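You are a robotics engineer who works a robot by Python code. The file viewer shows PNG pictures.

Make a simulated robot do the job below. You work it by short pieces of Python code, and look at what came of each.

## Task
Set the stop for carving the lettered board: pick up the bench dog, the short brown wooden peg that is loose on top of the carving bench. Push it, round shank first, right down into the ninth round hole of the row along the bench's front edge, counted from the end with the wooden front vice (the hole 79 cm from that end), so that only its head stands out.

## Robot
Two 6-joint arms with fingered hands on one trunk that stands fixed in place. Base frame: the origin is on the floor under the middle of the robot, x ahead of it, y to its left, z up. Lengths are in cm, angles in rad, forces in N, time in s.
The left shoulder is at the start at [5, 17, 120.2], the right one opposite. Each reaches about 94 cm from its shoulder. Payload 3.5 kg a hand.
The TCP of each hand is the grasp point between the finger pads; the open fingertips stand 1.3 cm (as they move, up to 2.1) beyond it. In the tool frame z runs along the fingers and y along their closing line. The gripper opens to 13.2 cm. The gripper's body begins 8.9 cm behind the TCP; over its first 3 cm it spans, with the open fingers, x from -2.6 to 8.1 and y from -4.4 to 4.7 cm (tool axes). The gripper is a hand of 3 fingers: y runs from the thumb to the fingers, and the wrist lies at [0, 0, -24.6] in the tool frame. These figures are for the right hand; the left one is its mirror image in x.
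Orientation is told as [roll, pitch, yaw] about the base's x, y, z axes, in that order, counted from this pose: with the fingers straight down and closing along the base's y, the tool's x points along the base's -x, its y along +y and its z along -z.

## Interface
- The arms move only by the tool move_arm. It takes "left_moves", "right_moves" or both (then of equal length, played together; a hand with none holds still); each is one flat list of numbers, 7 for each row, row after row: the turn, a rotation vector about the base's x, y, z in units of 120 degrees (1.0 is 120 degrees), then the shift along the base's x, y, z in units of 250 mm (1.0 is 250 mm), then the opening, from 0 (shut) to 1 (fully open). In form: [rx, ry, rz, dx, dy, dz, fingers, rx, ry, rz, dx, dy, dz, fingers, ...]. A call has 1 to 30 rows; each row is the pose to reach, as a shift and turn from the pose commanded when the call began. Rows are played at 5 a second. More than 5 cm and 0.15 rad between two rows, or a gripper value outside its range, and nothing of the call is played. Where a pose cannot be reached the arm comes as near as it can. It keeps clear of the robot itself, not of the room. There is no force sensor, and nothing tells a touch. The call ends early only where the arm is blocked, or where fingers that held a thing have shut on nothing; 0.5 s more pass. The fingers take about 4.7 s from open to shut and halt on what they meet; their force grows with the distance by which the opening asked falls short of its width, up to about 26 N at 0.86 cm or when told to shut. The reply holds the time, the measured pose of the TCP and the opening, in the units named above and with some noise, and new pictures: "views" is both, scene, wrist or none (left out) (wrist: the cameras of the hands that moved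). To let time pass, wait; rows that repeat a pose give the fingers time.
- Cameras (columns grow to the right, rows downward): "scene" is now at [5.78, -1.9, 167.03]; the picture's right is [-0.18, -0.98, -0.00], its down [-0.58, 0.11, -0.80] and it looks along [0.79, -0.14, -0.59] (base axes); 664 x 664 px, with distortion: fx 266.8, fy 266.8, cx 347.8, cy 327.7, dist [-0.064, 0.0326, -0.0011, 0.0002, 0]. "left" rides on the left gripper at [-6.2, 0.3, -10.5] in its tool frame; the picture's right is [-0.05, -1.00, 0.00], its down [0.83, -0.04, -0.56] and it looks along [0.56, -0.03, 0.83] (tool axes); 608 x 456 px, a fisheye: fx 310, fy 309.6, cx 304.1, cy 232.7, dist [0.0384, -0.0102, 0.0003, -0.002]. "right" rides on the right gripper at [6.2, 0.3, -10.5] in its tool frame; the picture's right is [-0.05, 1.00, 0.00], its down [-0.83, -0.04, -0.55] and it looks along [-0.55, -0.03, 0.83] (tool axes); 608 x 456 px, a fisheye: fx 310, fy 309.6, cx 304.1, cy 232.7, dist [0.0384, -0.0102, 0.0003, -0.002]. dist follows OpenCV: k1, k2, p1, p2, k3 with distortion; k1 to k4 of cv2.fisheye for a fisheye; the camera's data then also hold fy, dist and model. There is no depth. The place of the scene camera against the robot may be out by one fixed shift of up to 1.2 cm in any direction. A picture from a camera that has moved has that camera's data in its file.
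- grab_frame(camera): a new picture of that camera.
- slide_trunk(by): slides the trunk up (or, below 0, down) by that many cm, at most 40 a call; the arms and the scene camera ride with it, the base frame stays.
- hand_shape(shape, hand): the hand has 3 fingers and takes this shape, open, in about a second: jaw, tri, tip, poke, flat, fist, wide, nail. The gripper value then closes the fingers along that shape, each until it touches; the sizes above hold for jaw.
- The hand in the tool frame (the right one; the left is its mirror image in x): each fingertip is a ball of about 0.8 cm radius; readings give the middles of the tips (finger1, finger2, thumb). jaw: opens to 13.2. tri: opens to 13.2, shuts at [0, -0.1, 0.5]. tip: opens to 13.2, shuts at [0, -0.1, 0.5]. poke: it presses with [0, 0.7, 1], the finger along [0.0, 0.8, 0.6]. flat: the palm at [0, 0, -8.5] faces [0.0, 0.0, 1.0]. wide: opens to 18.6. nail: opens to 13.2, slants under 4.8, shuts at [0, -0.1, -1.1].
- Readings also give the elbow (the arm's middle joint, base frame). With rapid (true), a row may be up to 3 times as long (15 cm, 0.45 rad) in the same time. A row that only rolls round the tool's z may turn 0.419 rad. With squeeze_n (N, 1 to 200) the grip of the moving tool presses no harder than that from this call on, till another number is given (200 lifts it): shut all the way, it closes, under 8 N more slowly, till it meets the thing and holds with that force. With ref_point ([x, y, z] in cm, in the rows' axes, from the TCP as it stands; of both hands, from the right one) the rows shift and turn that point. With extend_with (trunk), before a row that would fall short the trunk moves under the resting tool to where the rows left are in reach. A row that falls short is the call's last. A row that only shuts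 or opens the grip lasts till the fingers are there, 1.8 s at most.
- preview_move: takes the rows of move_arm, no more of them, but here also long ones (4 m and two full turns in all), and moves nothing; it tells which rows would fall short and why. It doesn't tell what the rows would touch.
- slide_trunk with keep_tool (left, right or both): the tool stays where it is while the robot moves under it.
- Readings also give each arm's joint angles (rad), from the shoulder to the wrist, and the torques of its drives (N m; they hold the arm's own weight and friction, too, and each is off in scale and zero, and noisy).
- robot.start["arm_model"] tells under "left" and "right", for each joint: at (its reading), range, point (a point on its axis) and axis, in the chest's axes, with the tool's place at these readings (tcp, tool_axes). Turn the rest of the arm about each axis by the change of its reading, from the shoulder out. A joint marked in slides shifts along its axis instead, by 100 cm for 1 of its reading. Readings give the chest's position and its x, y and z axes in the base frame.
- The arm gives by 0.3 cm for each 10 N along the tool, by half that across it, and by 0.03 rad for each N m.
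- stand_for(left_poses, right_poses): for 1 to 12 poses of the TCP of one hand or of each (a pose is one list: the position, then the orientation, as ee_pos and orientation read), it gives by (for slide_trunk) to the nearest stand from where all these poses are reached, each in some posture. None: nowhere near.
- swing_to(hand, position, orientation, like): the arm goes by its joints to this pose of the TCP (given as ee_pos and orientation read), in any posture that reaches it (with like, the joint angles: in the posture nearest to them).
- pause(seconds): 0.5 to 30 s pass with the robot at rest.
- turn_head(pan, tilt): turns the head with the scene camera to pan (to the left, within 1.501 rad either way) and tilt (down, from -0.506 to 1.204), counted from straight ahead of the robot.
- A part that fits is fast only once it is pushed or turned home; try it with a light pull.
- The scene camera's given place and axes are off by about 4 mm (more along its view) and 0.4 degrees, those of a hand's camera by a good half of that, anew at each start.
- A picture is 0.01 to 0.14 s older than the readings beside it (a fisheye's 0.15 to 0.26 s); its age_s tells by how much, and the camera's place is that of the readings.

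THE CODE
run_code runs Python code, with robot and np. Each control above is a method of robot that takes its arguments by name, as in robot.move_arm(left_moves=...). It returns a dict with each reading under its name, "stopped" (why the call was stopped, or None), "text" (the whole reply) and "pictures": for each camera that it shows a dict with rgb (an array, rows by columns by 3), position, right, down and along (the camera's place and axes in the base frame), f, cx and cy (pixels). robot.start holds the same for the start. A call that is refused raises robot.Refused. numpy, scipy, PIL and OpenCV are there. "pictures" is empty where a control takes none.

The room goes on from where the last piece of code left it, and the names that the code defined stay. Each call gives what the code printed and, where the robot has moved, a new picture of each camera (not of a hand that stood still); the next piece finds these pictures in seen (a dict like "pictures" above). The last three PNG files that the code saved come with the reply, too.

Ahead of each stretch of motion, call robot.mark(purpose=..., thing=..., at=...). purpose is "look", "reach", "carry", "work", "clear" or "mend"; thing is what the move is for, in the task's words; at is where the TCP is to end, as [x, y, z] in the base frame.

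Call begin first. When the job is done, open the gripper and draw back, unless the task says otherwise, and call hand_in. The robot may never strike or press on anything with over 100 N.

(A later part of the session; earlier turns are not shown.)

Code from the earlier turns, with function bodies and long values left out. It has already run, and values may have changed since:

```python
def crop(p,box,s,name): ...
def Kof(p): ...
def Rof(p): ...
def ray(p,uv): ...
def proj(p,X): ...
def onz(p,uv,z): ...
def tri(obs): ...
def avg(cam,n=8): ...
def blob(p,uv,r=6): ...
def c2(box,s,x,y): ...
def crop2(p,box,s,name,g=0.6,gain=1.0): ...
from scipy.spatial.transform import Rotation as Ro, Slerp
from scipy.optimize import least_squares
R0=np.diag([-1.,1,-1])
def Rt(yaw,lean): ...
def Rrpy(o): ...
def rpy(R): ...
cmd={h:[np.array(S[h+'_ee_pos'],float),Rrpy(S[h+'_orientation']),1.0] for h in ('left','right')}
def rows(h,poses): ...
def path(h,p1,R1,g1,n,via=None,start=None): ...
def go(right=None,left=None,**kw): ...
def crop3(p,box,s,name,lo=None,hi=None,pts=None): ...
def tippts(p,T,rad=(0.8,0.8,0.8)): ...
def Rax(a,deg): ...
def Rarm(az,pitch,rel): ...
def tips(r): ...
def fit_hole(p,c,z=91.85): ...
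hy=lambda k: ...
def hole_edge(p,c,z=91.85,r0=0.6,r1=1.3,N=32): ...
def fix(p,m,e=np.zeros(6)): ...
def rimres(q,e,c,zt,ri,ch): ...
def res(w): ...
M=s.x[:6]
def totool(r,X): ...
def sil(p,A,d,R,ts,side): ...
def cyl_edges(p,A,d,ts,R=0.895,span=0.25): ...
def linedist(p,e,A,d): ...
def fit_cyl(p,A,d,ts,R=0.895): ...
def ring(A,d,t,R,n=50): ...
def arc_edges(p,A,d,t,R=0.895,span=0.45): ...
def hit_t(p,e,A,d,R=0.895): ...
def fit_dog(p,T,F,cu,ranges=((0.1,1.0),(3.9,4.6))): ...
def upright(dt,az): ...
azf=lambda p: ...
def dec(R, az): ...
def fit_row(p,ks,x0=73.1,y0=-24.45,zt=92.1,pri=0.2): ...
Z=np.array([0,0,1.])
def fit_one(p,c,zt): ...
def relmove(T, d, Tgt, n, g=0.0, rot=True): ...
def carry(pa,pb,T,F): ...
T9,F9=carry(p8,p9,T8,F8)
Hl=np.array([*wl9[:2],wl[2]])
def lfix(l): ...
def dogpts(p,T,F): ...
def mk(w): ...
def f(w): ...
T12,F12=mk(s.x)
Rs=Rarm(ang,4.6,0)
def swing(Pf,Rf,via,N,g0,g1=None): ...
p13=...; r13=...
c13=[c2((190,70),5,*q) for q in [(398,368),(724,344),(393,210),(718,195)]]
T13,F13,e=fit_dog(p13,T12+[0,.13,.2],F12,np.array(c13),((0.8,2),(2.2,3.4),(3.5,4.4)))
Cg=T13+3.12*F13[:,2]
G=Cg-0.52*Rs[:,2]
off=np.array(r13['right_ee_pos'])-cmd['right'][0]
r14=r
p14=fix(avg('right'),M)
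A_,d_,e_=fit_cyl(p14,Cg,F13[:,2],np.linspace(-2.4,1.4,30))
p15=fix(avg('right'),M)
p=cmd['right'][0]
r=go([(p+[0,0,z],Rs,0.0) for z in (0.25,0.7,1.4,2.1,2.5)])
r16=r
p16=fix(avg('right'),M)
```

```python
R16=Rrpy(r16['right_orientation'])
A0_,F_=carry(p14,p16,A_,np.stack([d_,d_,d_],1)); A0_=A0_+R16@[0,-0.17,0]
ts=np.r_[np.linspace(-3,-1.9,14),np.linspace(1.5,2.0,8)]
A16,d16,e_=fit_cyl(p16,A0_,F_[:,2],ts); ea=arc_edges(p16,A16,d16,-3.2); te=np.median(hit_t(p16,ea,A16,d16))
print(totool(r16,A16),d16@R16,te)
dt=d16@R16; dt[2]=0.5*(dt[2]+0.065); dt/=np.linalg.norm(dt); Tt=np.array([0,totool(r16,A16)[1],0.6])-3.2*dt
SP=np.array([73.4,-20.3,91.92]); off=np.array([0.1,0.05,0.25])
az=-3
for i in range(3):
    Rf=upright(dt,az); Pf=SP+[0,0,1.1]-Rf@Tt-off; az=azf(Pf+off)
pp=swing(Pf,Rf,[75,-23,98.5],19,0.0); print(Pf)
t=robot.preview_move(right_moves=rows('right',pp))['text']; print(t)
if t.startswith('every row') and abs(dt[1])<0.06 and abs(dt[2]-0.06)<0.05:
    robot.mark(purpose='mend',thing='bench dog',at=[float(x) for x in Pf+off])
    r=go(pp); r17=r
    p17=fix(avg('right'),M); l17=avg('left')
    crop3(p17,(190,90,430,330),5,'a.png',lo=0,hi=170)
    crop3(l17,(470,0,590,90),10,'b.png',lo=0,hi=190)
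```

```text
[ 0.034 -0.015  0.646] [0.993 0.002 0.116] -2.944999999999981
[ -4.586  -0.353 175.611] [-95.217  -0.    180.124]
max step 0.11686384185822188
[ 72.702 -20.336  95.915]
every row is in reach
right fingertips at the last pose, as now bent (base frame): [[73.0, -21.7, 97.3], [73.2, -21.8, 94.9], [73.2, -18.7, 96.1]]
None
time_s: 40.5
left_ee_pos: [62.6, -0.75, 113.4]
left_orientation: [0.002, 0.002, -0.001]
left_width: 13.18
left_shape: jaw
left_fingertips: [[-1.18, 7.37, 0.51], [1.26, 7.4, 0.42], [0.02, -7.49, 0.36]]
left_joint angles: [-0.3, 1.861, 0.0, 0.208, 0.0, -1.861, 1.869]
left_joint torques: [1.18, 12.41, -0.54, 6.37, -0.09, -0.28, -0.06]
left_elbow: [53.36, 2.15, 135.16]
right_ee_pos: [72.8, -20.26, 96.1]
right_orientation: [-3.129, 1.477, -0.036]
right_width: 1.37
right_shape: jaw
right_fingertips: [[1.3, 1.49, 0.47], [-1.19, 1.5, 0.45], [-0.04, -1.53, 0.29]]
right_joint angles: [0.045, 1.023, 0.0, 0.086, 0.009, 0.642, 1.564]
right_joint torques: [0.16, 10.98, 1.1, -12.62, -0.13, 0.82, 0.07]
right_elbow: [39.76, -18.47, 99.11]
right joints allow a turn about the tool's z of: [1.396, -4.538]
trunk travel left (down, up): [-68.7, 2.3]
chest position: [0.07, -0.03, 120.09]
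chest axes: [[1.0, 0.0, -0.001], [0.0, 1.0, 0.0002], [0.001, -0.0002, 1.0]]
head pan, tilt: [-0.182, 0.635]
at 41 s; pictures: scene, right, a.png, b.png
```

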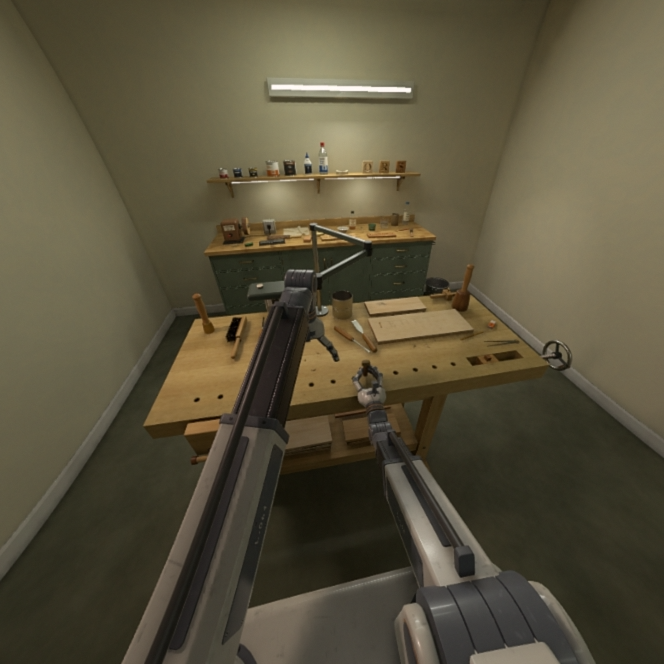

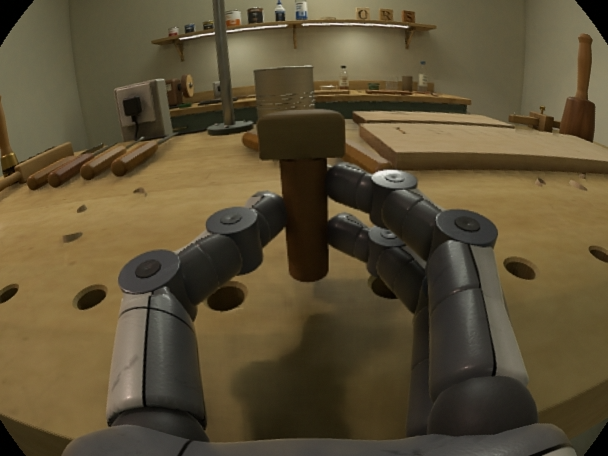

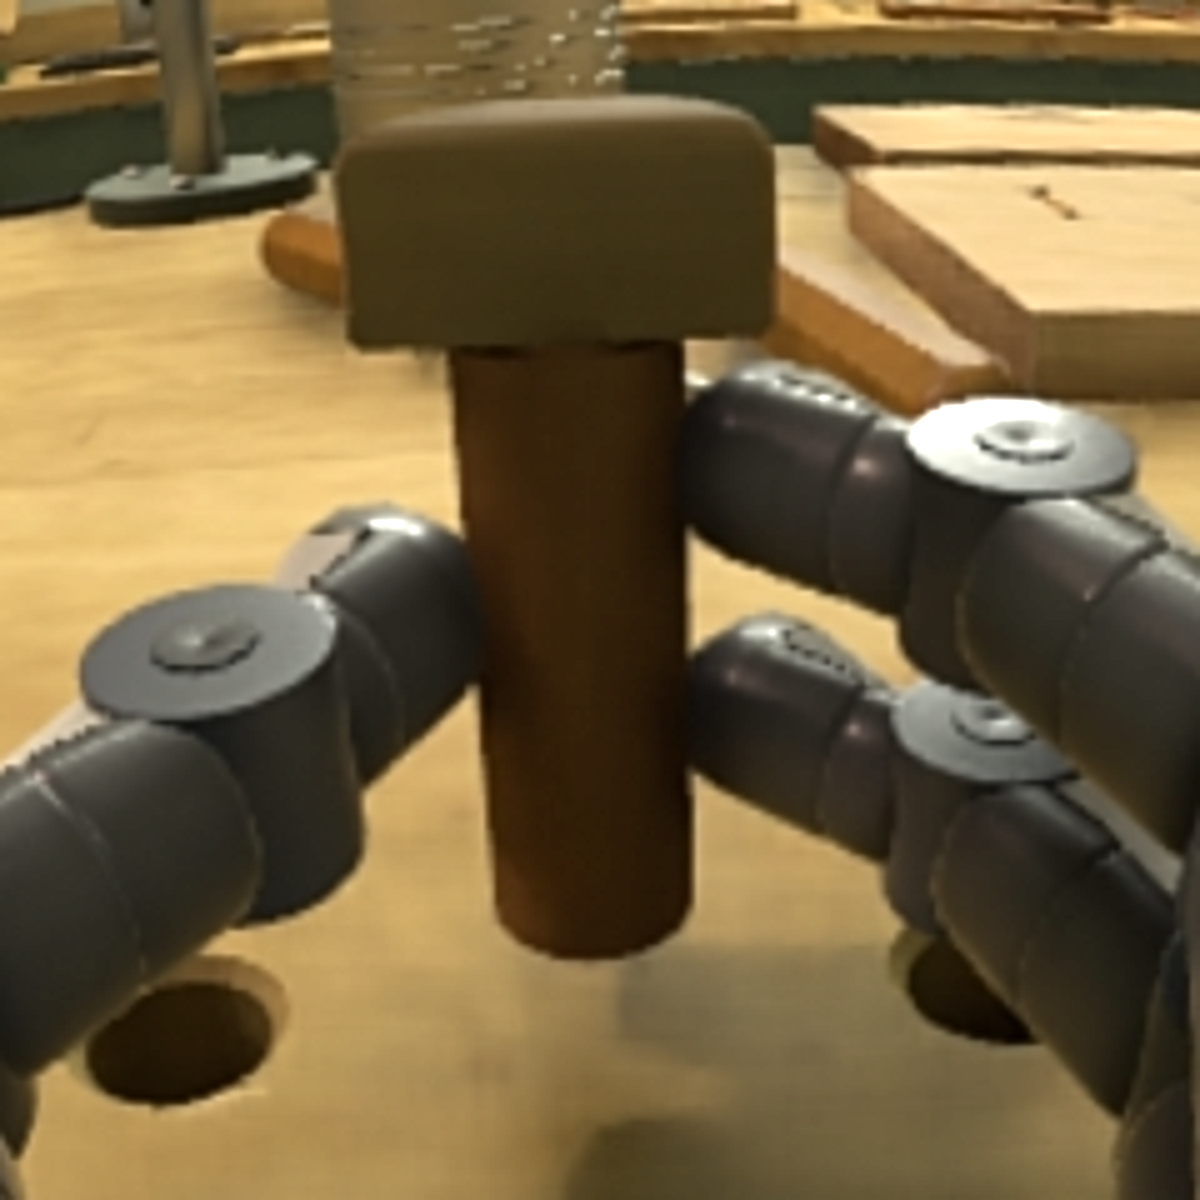

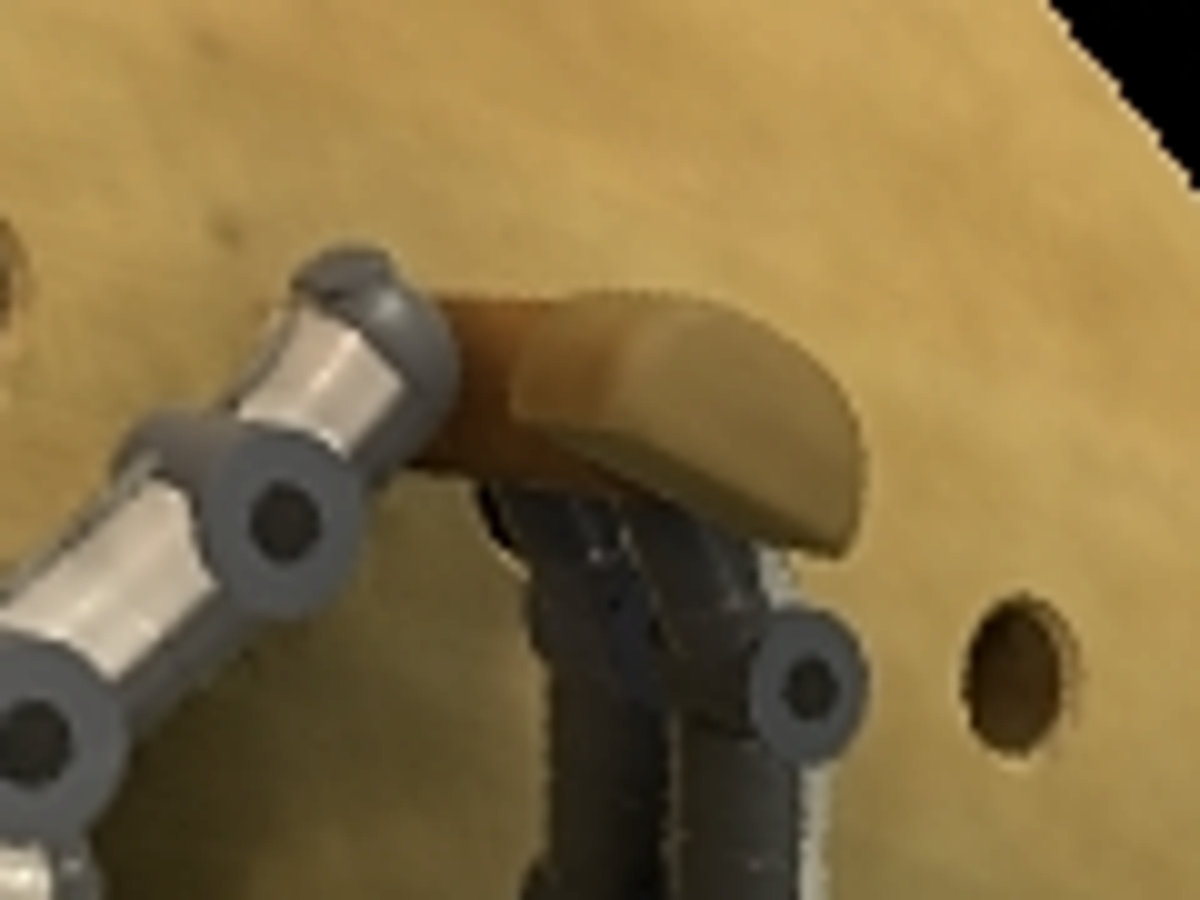

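```python
w17,E17=fit_row(p17,[7,8,11],73.1,-24.2,91.92,0.3); print('row',w17)
w17b,_=fit_row(p17,[6,7,8,11,12],73.1,-24.2,91.92,0.3); print('row',w17b)
R17=Rrpy(r17['right_orientation'])
T0=r17['right_ee_pos']+R17@Tt
A_,d_,e_=fit_cyl(p17,T0,R17@dt,np.r_[np.linspace(0.1,1.2,14),np.linspace(2.8,3.3,5),np.linspace(4.2,5.0,10)]); ea=arc_edges(p17,A_,d_,0); te=np.median(hit_t(p17,ea,A_,d_)); print('cyl',A_+te*d_,d_)
c17=np.array([c2((190,90),5,*q) for q in [(352,348),(764,337),(338,172),(765,158)]])
T17,F17,e=fit_dog(p17,T0,F9,c17,((0.1,1.1),(2.8,3.3),(4.2,4.9))); print('dog',T17,F17[:,2])
H17=w17[:3]; Tl=T17-H17+Hl
crop3(l17,(470,0,590,90),10,'b.png',lo=0,hi=190,pts=dogpts(l17,Tl,F17))
crop3(p17,(190,90,430,330),5,'a.png',lo=0,hi=170,pts=dogpts(p17,T17,F17))
```

```text
row [ 73.073 -24.062  91.881  -0.      0.91 ]
Traceback (most recent call last):
  File "code21", line 13, in f
    def f(w): return np.concatenate([rimres(p,e,cs(w,k),w[2],w[4],0.2)/(np.linalg.norm(p['position']-[*cs(w,k),w[2]])/310*.7) for k,e in E_.items()]+[[(w[2]-zt)/pri]])
                                     ~~~~~~^^^^^^^^^^^^^^^^^^^^^^^^^^^
  File "code14", line 24, in rimres
    d1=np.linalg.norm(onz(q,e,zt-ch)[:,:2]-c,axis=1)-ri; d2=np.linalg.norm(onz(q,e,zt)[:,:2]-c,axis=1)-ri-ch
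                      ~~~^^^^^^^^^^^
  File "code2", line 18, in onz
    d=np.atleast_2d(ray(p,uv)); t=(z-p['position'][2])/d[:,2]; X=p['position']+d*t[:,None]
                    ~~~^^^^^^
  File "code2", line 9, in ray
    n=n.reshape(-1,2); d=np.c_[n,np.ones(len(n))]@Rof(p).T
      ^^^^^^^^^
AttributeError: 'NoneType' object has no attribute 'reshape'
at 41 s; pictures: none, as the robot has not moved
```

```python
w17b,_=fit_row(p17,[6,7,8,10,11],73.1,-24.1,91.92,0.3); print('row',w17b)
R17=Rrpy(r17['right_orientation'])
T0=r17['right_ee_pos']+R17@Tt
A_,d_,e_=fit_cyl(p17,T0,R17@dt,np.r_[np.linspace(0.1,1.2,14),np.linspace(2.8,3.3,5),np.linspace(4.2,5.0,10)]); ea=arc_edges(p17,A_,d_,0); te=np.median(hit_t(p17,ea,A_,d_)); print('cyl',A_+te*d_,d_)
c17=np.array([c2((190,90),5,*q) for q in [(352,348),(764,337),(338,172),(765,158)]])
T17,F17,e=fit_dog(p17,T0,F9,c17,((0.1,1.1),(2.8,3.3),(4.2,4.9))); print('dog',T17,F17[:,2])
H17=w17b[:3]; Tl=T17-H17+Hl
crop3(l17,(470,0,590,90),10,'b.png',lo=0,hi=190,pts=dogpts(l17,Tl,F17))
crop3(p17,(190,90,430,330),5,'a.png',lo=0,hi=170,pts=dogpts(p17,T17,F17))
```

```text
row [ 73.078 -24.055  91.883   0.      0.905]
cyl [ 73.065 -20.155  93.075] [ 0.022 -0.002  1.   ]
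sd [0.023 0.005 0.017 0.001 0.008 0.017] res [ 1.561  0.216  0.049  0.699  0.943 -0.605 -3.327 -2.389]
dog [ 73.111 -20.161  93.035] [ 0.023 -0.002  1.   ]
at 41 s; pictures: b.png, a.png
```

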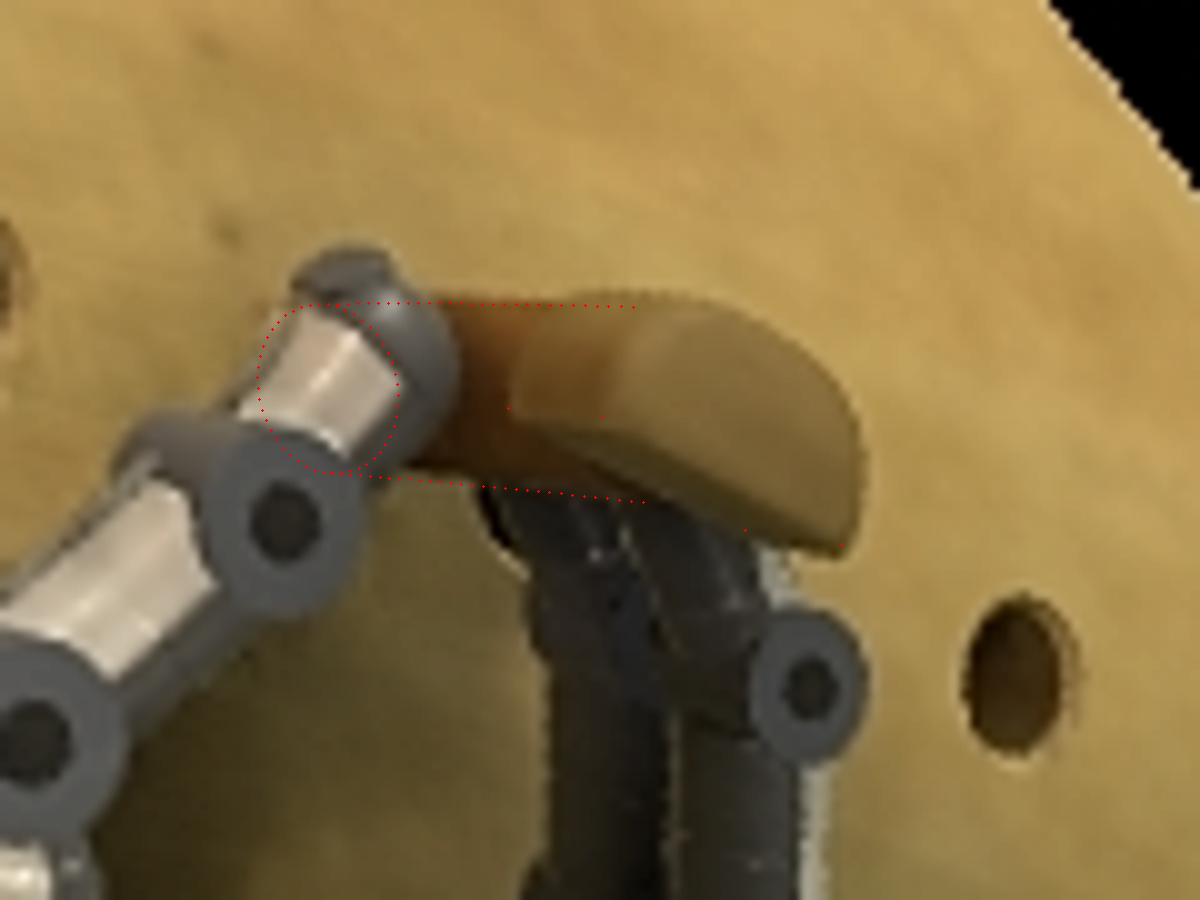

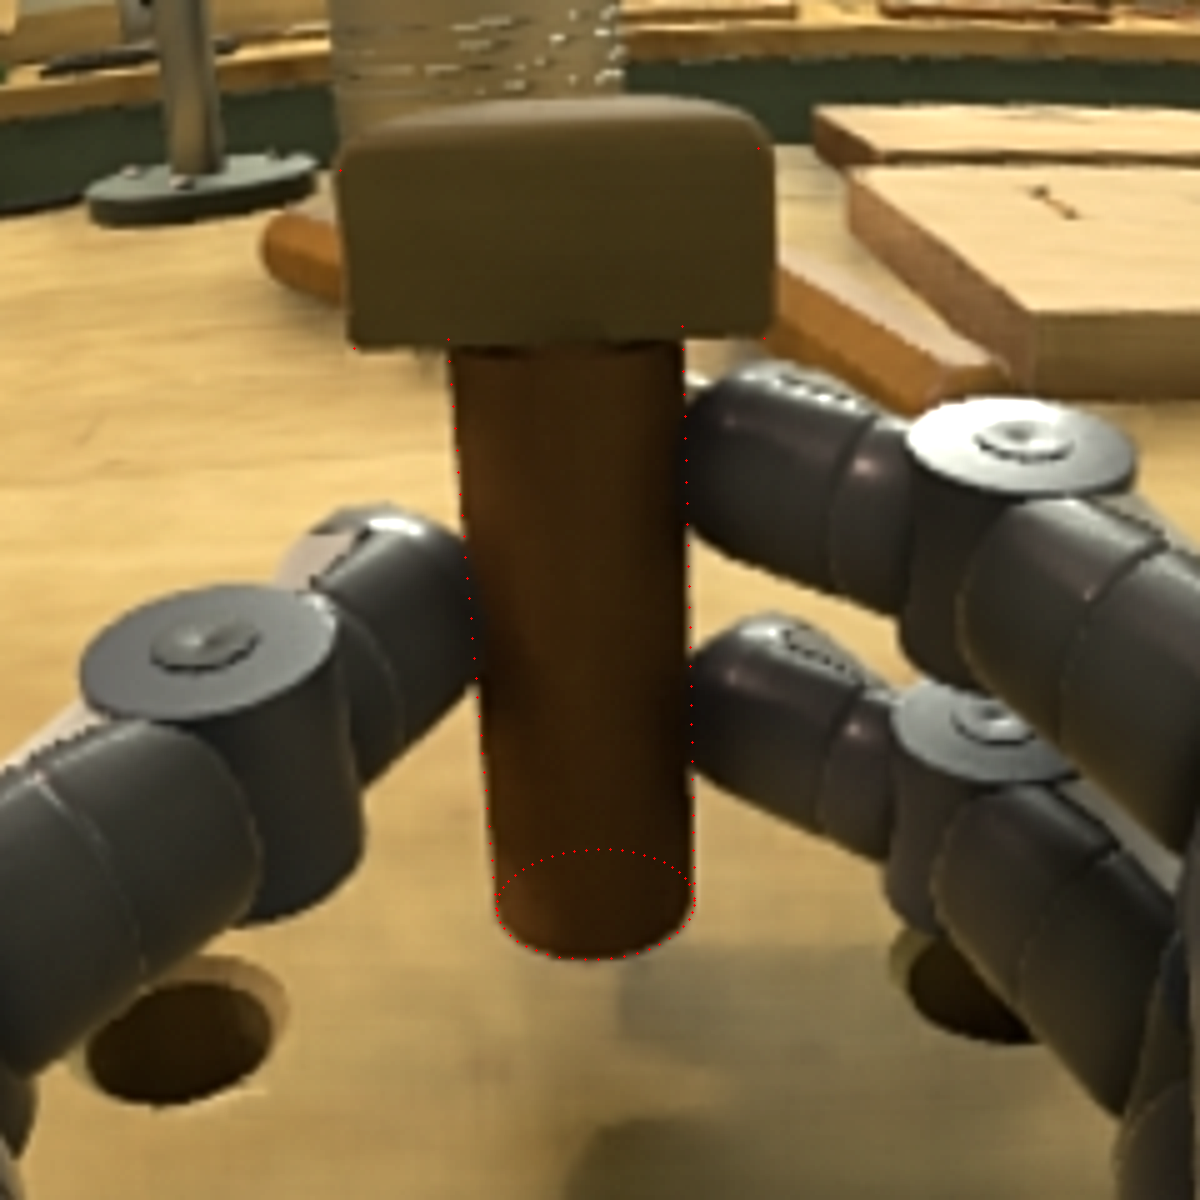

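```python
p0,Rc,_=cmd['right']
pp=[(p0+[0,0,-z],Rc,0.0) for z in (0.2,0.5,0.75,0.9,1.0)]
robot.mark(purpose='mend',thing='bench dog',at=[float(x) for x in pp[-1][0]+off])
r=go(pp); r18=r
p18=fix(avg('right'),M)
w18,_=fit_row(p18,[6,7,10,11],73.1,-24.1,91.9,0.3); print('row',w18)
T18,F18=carry(p17,p18,T17,F17); print(T18,F18[:,2])
crop3(p18,(190,90,430,330),5,'a.png',lo=0,hi=170,pts=dogpts(p18,T18,F18))
```

```text
None
time_s: 41.7
left_ee_pos: [62.61, -0.75, 113.4]
left_orientation: [0.002, 0.002, -0.001]
left_width: 13.18
left_shape: jaw
left_fingertips: [[-1.18, 7.37, 0.51], [1.26, 7.4, 0.42], [0.02, -7.49, 0.36]]
left_joint angles: [-0.3, 1.861, 0.0, 0.208, 0.0, -1.861, 1.869]
left_joint torques: [1.39, 12.73, -0.33, 6.9, -0.11, -0.31, -0.06]
left_elbow: [53.36, 2.15, 135.16]
right_ee_pos: [72.92, -20.26, 95.11]
right_orientation: [-3.129, 1.477, -0.036]
right_width: 1.37
right_shape: jaw
right_fingertips: [[1.3, 1.49, 0.47], [-1.19, 1.5, 0.45], [-0.04, -1.53, 0.29]]
right_joint angles: [0.045, 1.009, 0.0, 0.091, 0.009, 0.654, 1.564]
right_joint torques: [-0.38, 10.7, 0.98, -13.97, 0.0, 0.98, -0.03]
right_elbow: [39.52, -18.56, 98.15]
right joints allow a turn about the tool's z of: [1.396, -4.538]
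trunk travel left (down, up): [-68.7, 2.3]
chest position: [0.07, -0.03, 120.09]
chest axes: [[1.0, 0.0, -0.001], [0.0, 1.0, 0.0003], [0.001, -0.0003, 1.0]]
head pan, tilt: [-0.182, 0.635]
row [ 73.184 -24.143  91.813   0.005   1.115]
[ 73.258 -20.184  92.022] [ 0.026 -0.003  1.   ]
at 42 s; pictures: scene, right, a.png
```

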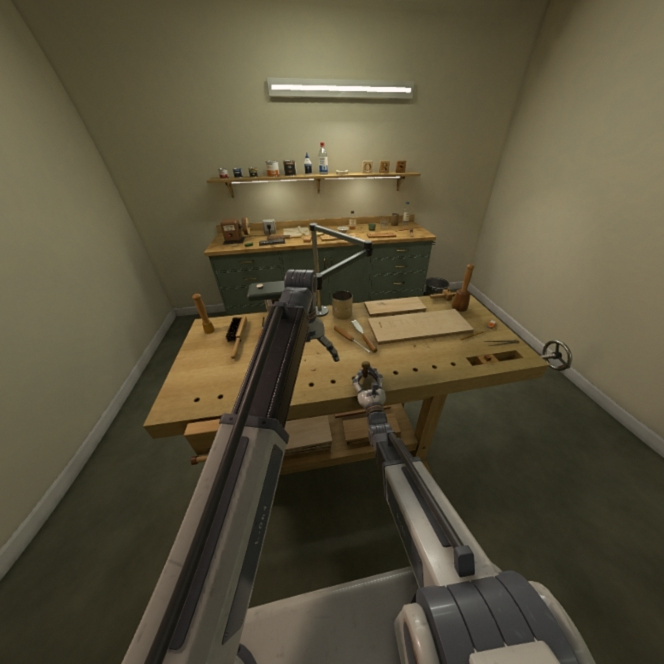

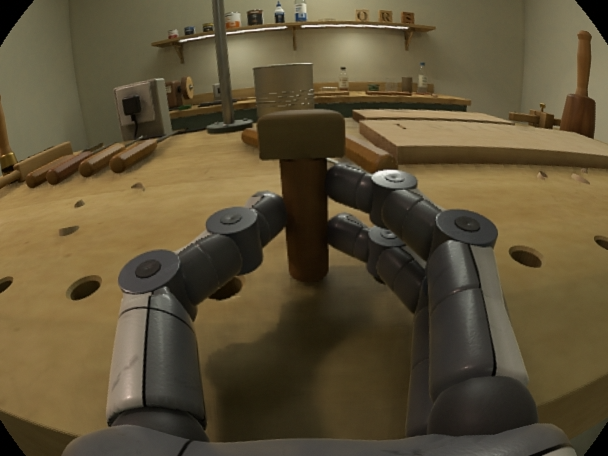

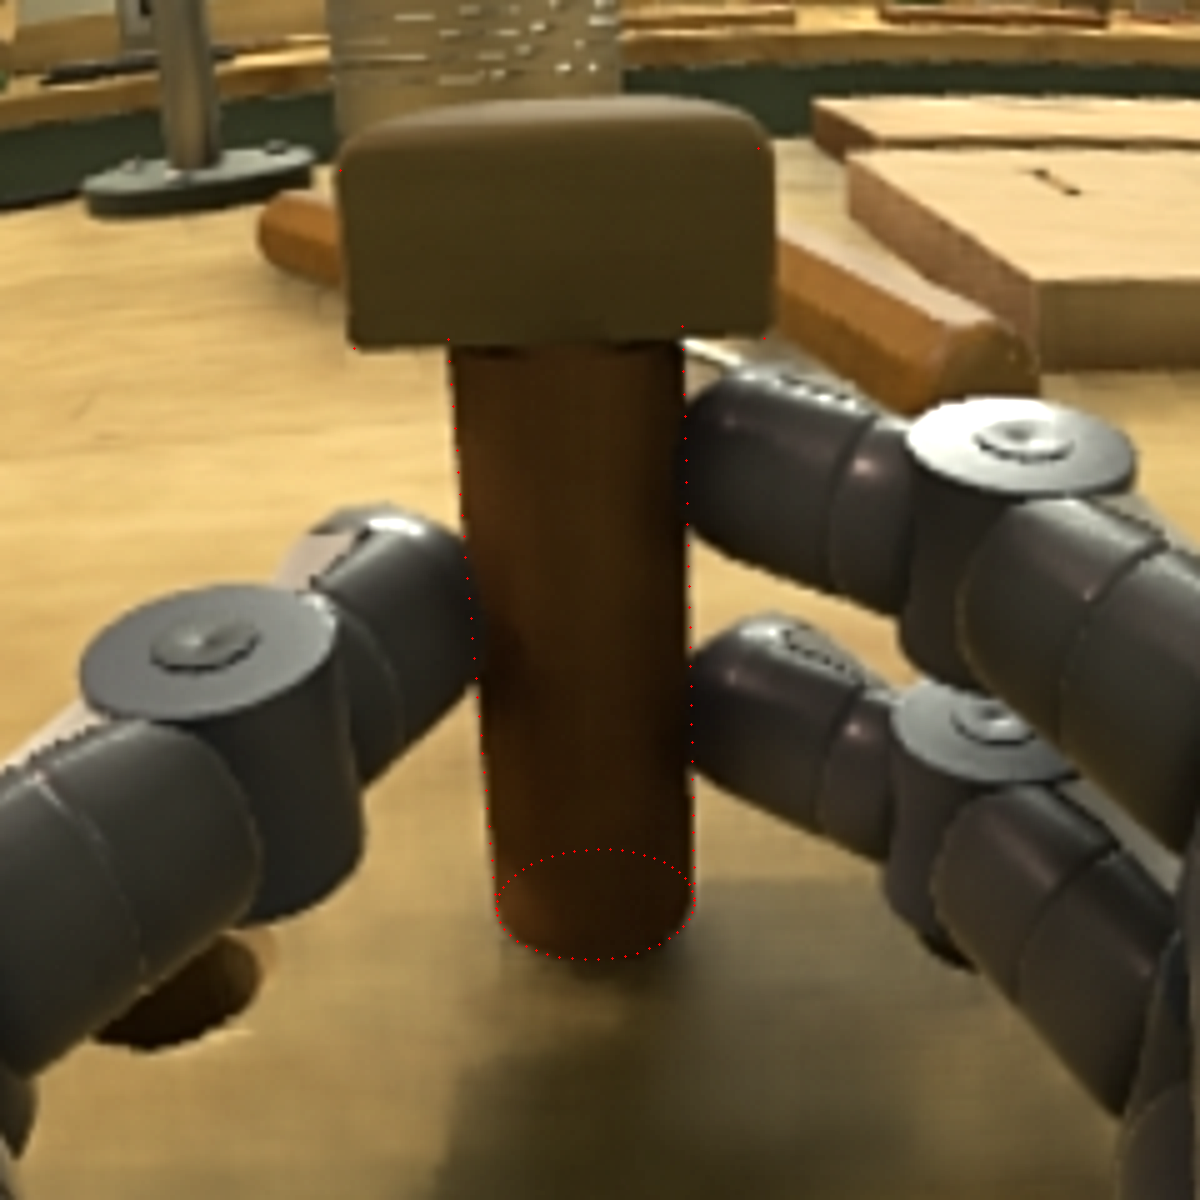

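```python
p0,Rc,_=cmd['right']
pp=[(p0+[0,0,-0.06],Rc,0.0),(p0+[0,0,-0.12],Rc,0.0),(p0+[0,0,-0.12],Rc,0.52)]
robot.mark(purpose='mend',thing='bench dog',at=[float(x) for x in pp[-1][0]+off])
r=go(pp); r19=r
p19=fix(avg('right'),M); l19=avg('left')
crop3(p19,(190,90,430,330),5,'a.png',lo=0,hi=170)
crop3(l19,(470,0,590,90),10,'b.png',lo=0,hi=190)
```

```text
None
time_s: 43.5
left_ee_pos: [62.6, -0.75, 113.41]
left_orientation: [0.002, 0.002, -0.001]
left_width: 13.18
left_shape: jaw
left_fingertips: [[-1.18, 7.37, 0.51], [1.26, 7.4, 0.42], [0.02, -7.49, 0.36]]
left_joint angles: [-0.3, 1.861, 0.0, 0.208, 0.0, -1.861, 1.869]
left_joint torques: [1.39, 12.5, -0.1, 6.77, -0.12, -0.29, -0.09]
left_elbow: [53.36, 2.15, 135.16]
right_ee_pos: [72.81, -20.27, 94.97]
right_orientation: [-3.129, 1.479, -0.036]
right_width: 6.77
right_shape: jaw
right_fingertips: [[1.23, 4.18, 0.58], [-1.2, 4.11, 0.62], [-0.08, -4.26, 0.45]]
right_joint angles: [0.045, 1.007, 0.0, 0.091, 0.009, 0.656, 1.564]
right_joint torques: [0.12, 10.45, 0.96, -13.29, 0.0, 0.83, 0.09]
right_elbow: [39.82, -18.86, 98.04]
right joints allow a turn about the tool's z of: [1.396, -4.538]
trunk travel left (down, up): [-68.7, 2.3]
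chest position: [0.07, -0.03, 120.09]
chest axes: [[1.0, 0.0, -0.001], [0.0, 1.0, 0.0003], [0.001, -0.0003, 1.0]]
head pan, tilt: [-0.182, 0.635]
at 43 s; pictures: scene, right, a.png, b.png
```

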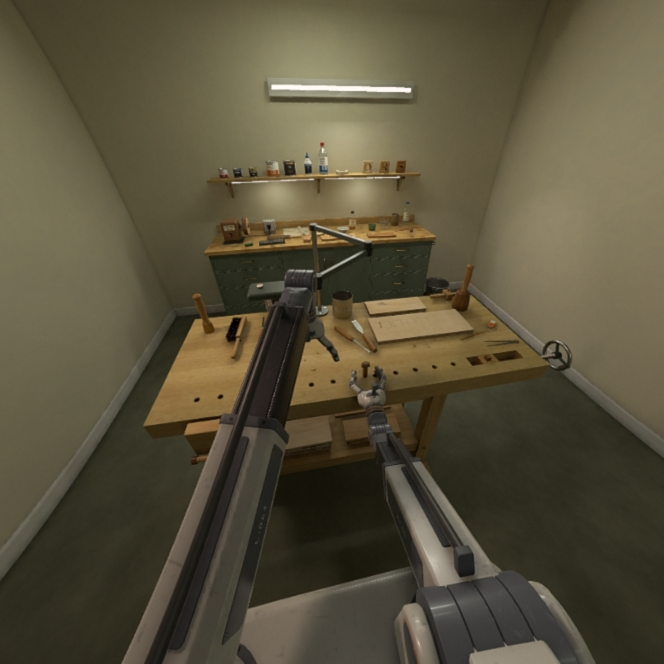

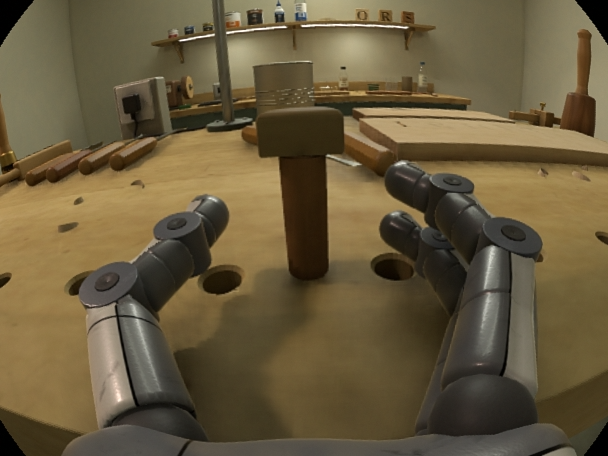

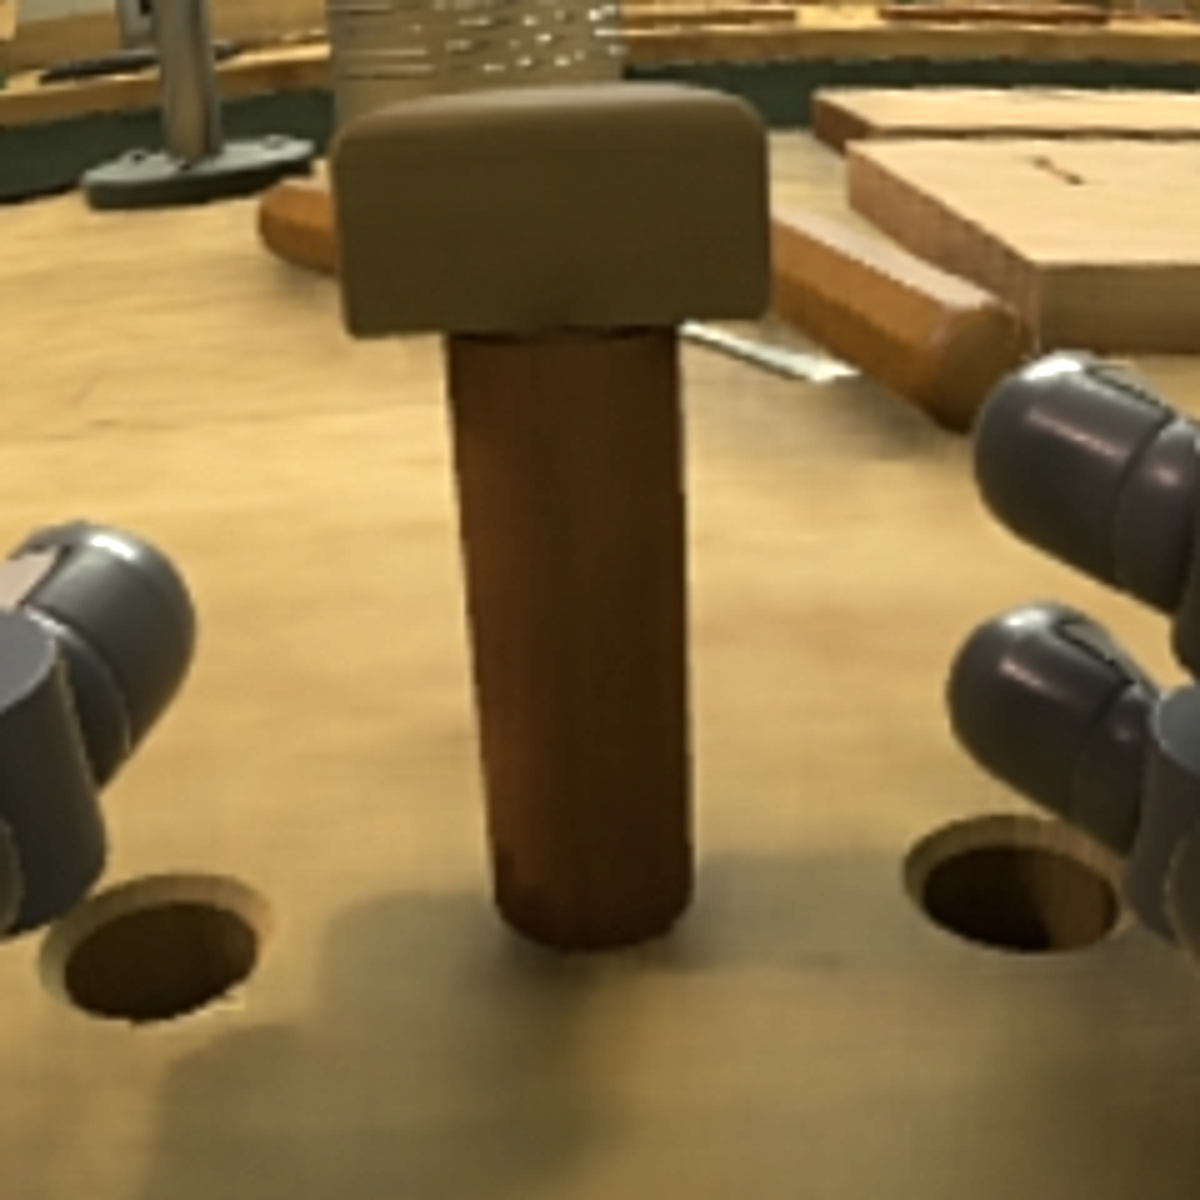

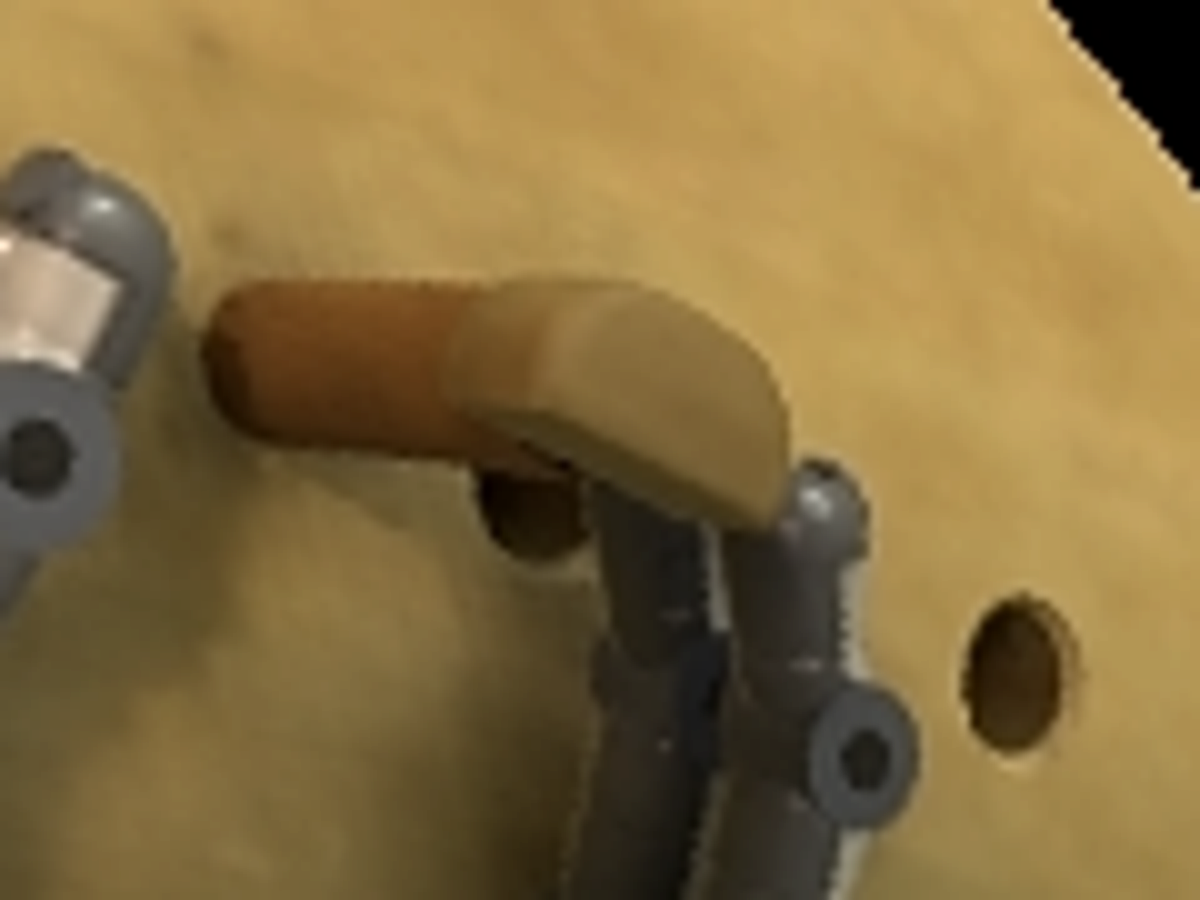

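```python
w19,_=fit_row(p19,[8,9],73.1,-24.1,91.9,0.3); print('row',w19)
A_,d_,e_=fit_cyl(p19,T18,Z,np.linspace(0.3,5.0,30)); ea=arc_edges(p19,A_,d_,0); te=np.median(hit_t(p19,ea,A_,d_)); print('cyl',A_+te*d_,d_)
H=w19[:3].copy(); L19=lfix(l19)
el=cyl_edges(L19,A_+[.1,0,0],Z,np.linspace(0.6,3.2,12),span=.3)
s=least_squares(lambda w:np.r_[(linedist(p19,e_,np.r_[w[:2],92],Z)-w[2])/.015,(linedist(L19,el,np.r_[w[:2],92],Z)-w[2])/.04],[73.2,-20.2,.9],loss='soft_l1'); D=s.x; print('stereo',D)
for u,v in [((350,338),(452,400)),((338,160),(535,410)),((760,140),(772,527))]:
    print(tri([(p19,c2((190,90),5,*u)),(L19,c2((470,0),10,*v))]))
X=onz(L19,[c2((470,0),10,*q) for q in [(550,412),(650,463),(765,522)]],H[2]+7.0); print(X,np.degrees(np.arctan2(*(X[0]-X[2])[[1,0]])))
X=onz(L19,[c2((470,0),10,*q) for q in [(460,408),(570,466),(685,520)]],H[2]+5.5); print(X,np.degrees(np.arctan2(*(X[0]-X[2])[[1,0]])))
X=onz(p19,[c2((190,90),5,*q) for q in [(360,338),(755,319)]],H[2]+5.45); print(X,np.degrees(np.arctan2(*(X[0]-X[1])[[1,0]])))
d=ray(p19,c2((190,90),5,570,86)); print('top back edge z',(p19['position']+d*((D[0]+.7-p19['position'][0])/d[0]))[2]-H[2])
d=ray(p19,c2((190,90),5,560,327)); print('underside z',(p19['position']+d*((D[0]-.8-p19['position'][0])/d[0]))[2]-H[2])
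```

```text
row [ 73.16  -24.173  91.812   0.007   0.909]
cyl [ 73.256 -20.208  91.963] [0.013 0.003 1.   ]
stereo [ 73.434 -20.2     0.904]
(array([ 72.83 , -18.709,  97.304]), [array([ 1.4, -1.3]), array([-0.8, -0. ])])
(array([ 72.818, -18.728,  98.595]), [array([ 0.9, -0.8]), array([-0.5, -0.1])])
(array([ 72.62 , -21.663,  98.585]), [array([ 0.9, -0.8]), array([-0.5, -0.2])])
[[ 72.826 -18.785  98.812]
 [ 72.717 -19.979  98.812]
 [ 72.607 -21.431  98.812]] 85.26296574356854
[[ 72.805 -18.89   97.312]
 [ 72.642 -20.24   97.312]
 [ 72.552 -21.717  97.312]] 84.87806068520902
[[ 72.788 -18.729  97.262]
 [ 72.623 -21.573  97.262]] 86.68796755536862
top back edge z 7.041585744264523
underside z 5.463878381970645
at 43 s; pictures: none, as the robot has not moved
```

```python
Rh=Rt(-94.5,0); off=np.array([-0.04,0.1,0.22])
Pf=np.array([73.35,-20.2,103.5])-off
p0,Rc,g0=cmd['right']; ea,eb=dec(Rc,azf(p0+off)),dec(Rh,azf(Pf+off)); eb[2]=ea[2]+(eb[2]-ea[2]+np.pi)%(2*np.pi)-np.pi; print(np.degrees(ea),np.degrees(eb))
pp=[];N=24; v1,v2=p0+[-3.5,0,2.5],Pf+[-3,0,0.5]
sm=lambda t:3*np.clip(t,0,1)**2-2*np.clip(t,0,1)**3
for i in range(1,N+1):
    t=i/N; u=0.2*t+0.8*sm(t/0.85); p=(1-u)**3*p0+3*u*(1-u)**2*v1+3*u*u*(1-u)*v2+u**3*Pf
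    s1=0.3*t+0.7*sm(t); t2=np.clip((t-.2)/.8,0,1); s2=0.3*t2+0.7*sm(t2)
    e_=[ea[0]+(eb[0]-ea[0])*s1,0,ea[2]+(eb[2]-ea[2])*s2]
    pp.append((p,Rax([0,0,1],azf(p+off))@Ro.from_euler('YXZ',e_).as_matrix()@R0,g0))
hand=[]
for x,sg in ((1.2,1),(-1.2,1),(0,-1)):
    ch=np.array([[x,sg*4.2,.5],[x,sg*5.4,-1.3],[x,sg*6.3,-4.4],[x,sg*3,-8.5]])
    for a_,b_ in zip(ch,ch[1:]): hand+=list(np.linspace(a_,b_,5))
hand=np.array(hand); dog=np.array([[73.4,-20.2,z] for z in np.linspace(92,98.3,14)]+[[73.4,-20.2+y,98.3] for y in (-1,1)])
cl=[np.linalg.norm((p+off+hand@R.T)[:,None]-dog,axis=2).min()-2 for p,R,g in pp]; print(np.round(cl,1), min((p+off+hand@R.T)[:,2].min() for p,R,g in pp))
ms=max(Ro.from_matrix(pp[i+1][1]@pp[i][1].T).magnitude() for i in range(N-1)); print(ms)
t=robot.preview_move(right_moves=rows('right',pp+[(Pf-[0,0,4.5],Rh,g0),(Pf+[-.25,-4,-3],Rh,g0),(Pf+[-.25,-4,-10],Rh,g0)]))['text']; print(t)
if t.startswith('every row') and min(cl)>1.0 and ms<.15:
    robot.mark(purpose='reach',thing='bench dog',at=[float(x) for x in Pf+off])
    r=go(pp); r20=r
    p20=fix(avg('right'),M); l20=avg('left')
    crop3(p20,(230,90,390,250),6,'a.png')
    crop3(l20,(430,0,608,130),7,'b.png',lo=0,hi=190)
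```

```text
[ -95.217   -0.036 -179.873] [  0.      0.    -91.819]
[1.8 1.8 1.7 1.7 1.7 1.7 1.8 2.  2.1 2.2 2.4 2.6 2.7 2.9 3.1 3.3 3.4 3.5 3.7 3.9 4.  4.2 4.3 4.2] 93.3842282828446
0.14161835495948935
every row is in reach
right fingertips at the last pose, as now bent (base frame): [[77.4, -23.3, 92.9], [77.1, -25.7, 92.9], [68.8, -23.9, 93.1]]
None
time_s: 48.6
left_ee_pos: [62.61, -0.75, 113.4]
left_orientation: [0.002, 0.002, -0.001]
left_width: 13.18
left_shape: jaw
left_fingertips: [[-1.18, 7.37, 0.51], [1.26, 7.4, 0.42], [0.02, -7.49, 0.36]]
left_joint angles: [-0.3, 1.861, 0.0, 0.208, 0.0, -1.861, 1.871]
left_joint torques: [1.78, 12.8, 0.1, 7.0, -0.04, -0.31, -0.07]
left_elbow: [53.36, 2.28, 135.22]
right_ee_pos: [73.39, -20.29, 103.51]
right_orientation: [0.0, -0.002, -1.649]
right_width: 6.84
right_shape: jaw
right_fingertips: [[1.23, 4.18, 0.58], [-1.23, 4.19, 0.57], [-0.08, -4.26, 0.45]]
right_joint angles: [0.047, 1.688, 0.0, 0.267, -0.003, -1.686, 0.033]
right_joint torques: [-0.14, 15.48, 0.84, 2.37, -0.15, -0.05, 0.04]
right_elbow: [63.27, -19.74, 127.0]
right joints allow a turn about the tool's z of: [2.967, -2.967]
trunk travel left (down, up): [-68.7, 2.3]
chest position: [0.11, -0.03, 120.09]
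chest axes: [[1.0, 0.0, -0.0013], [0.0, 1.0, 0.0002], [0.0013, -0.0002, 1.0]]
head pan, tilt: [-0.182, 0.635]
at 49 s; pictures: scene, right, a.png, b.png
```

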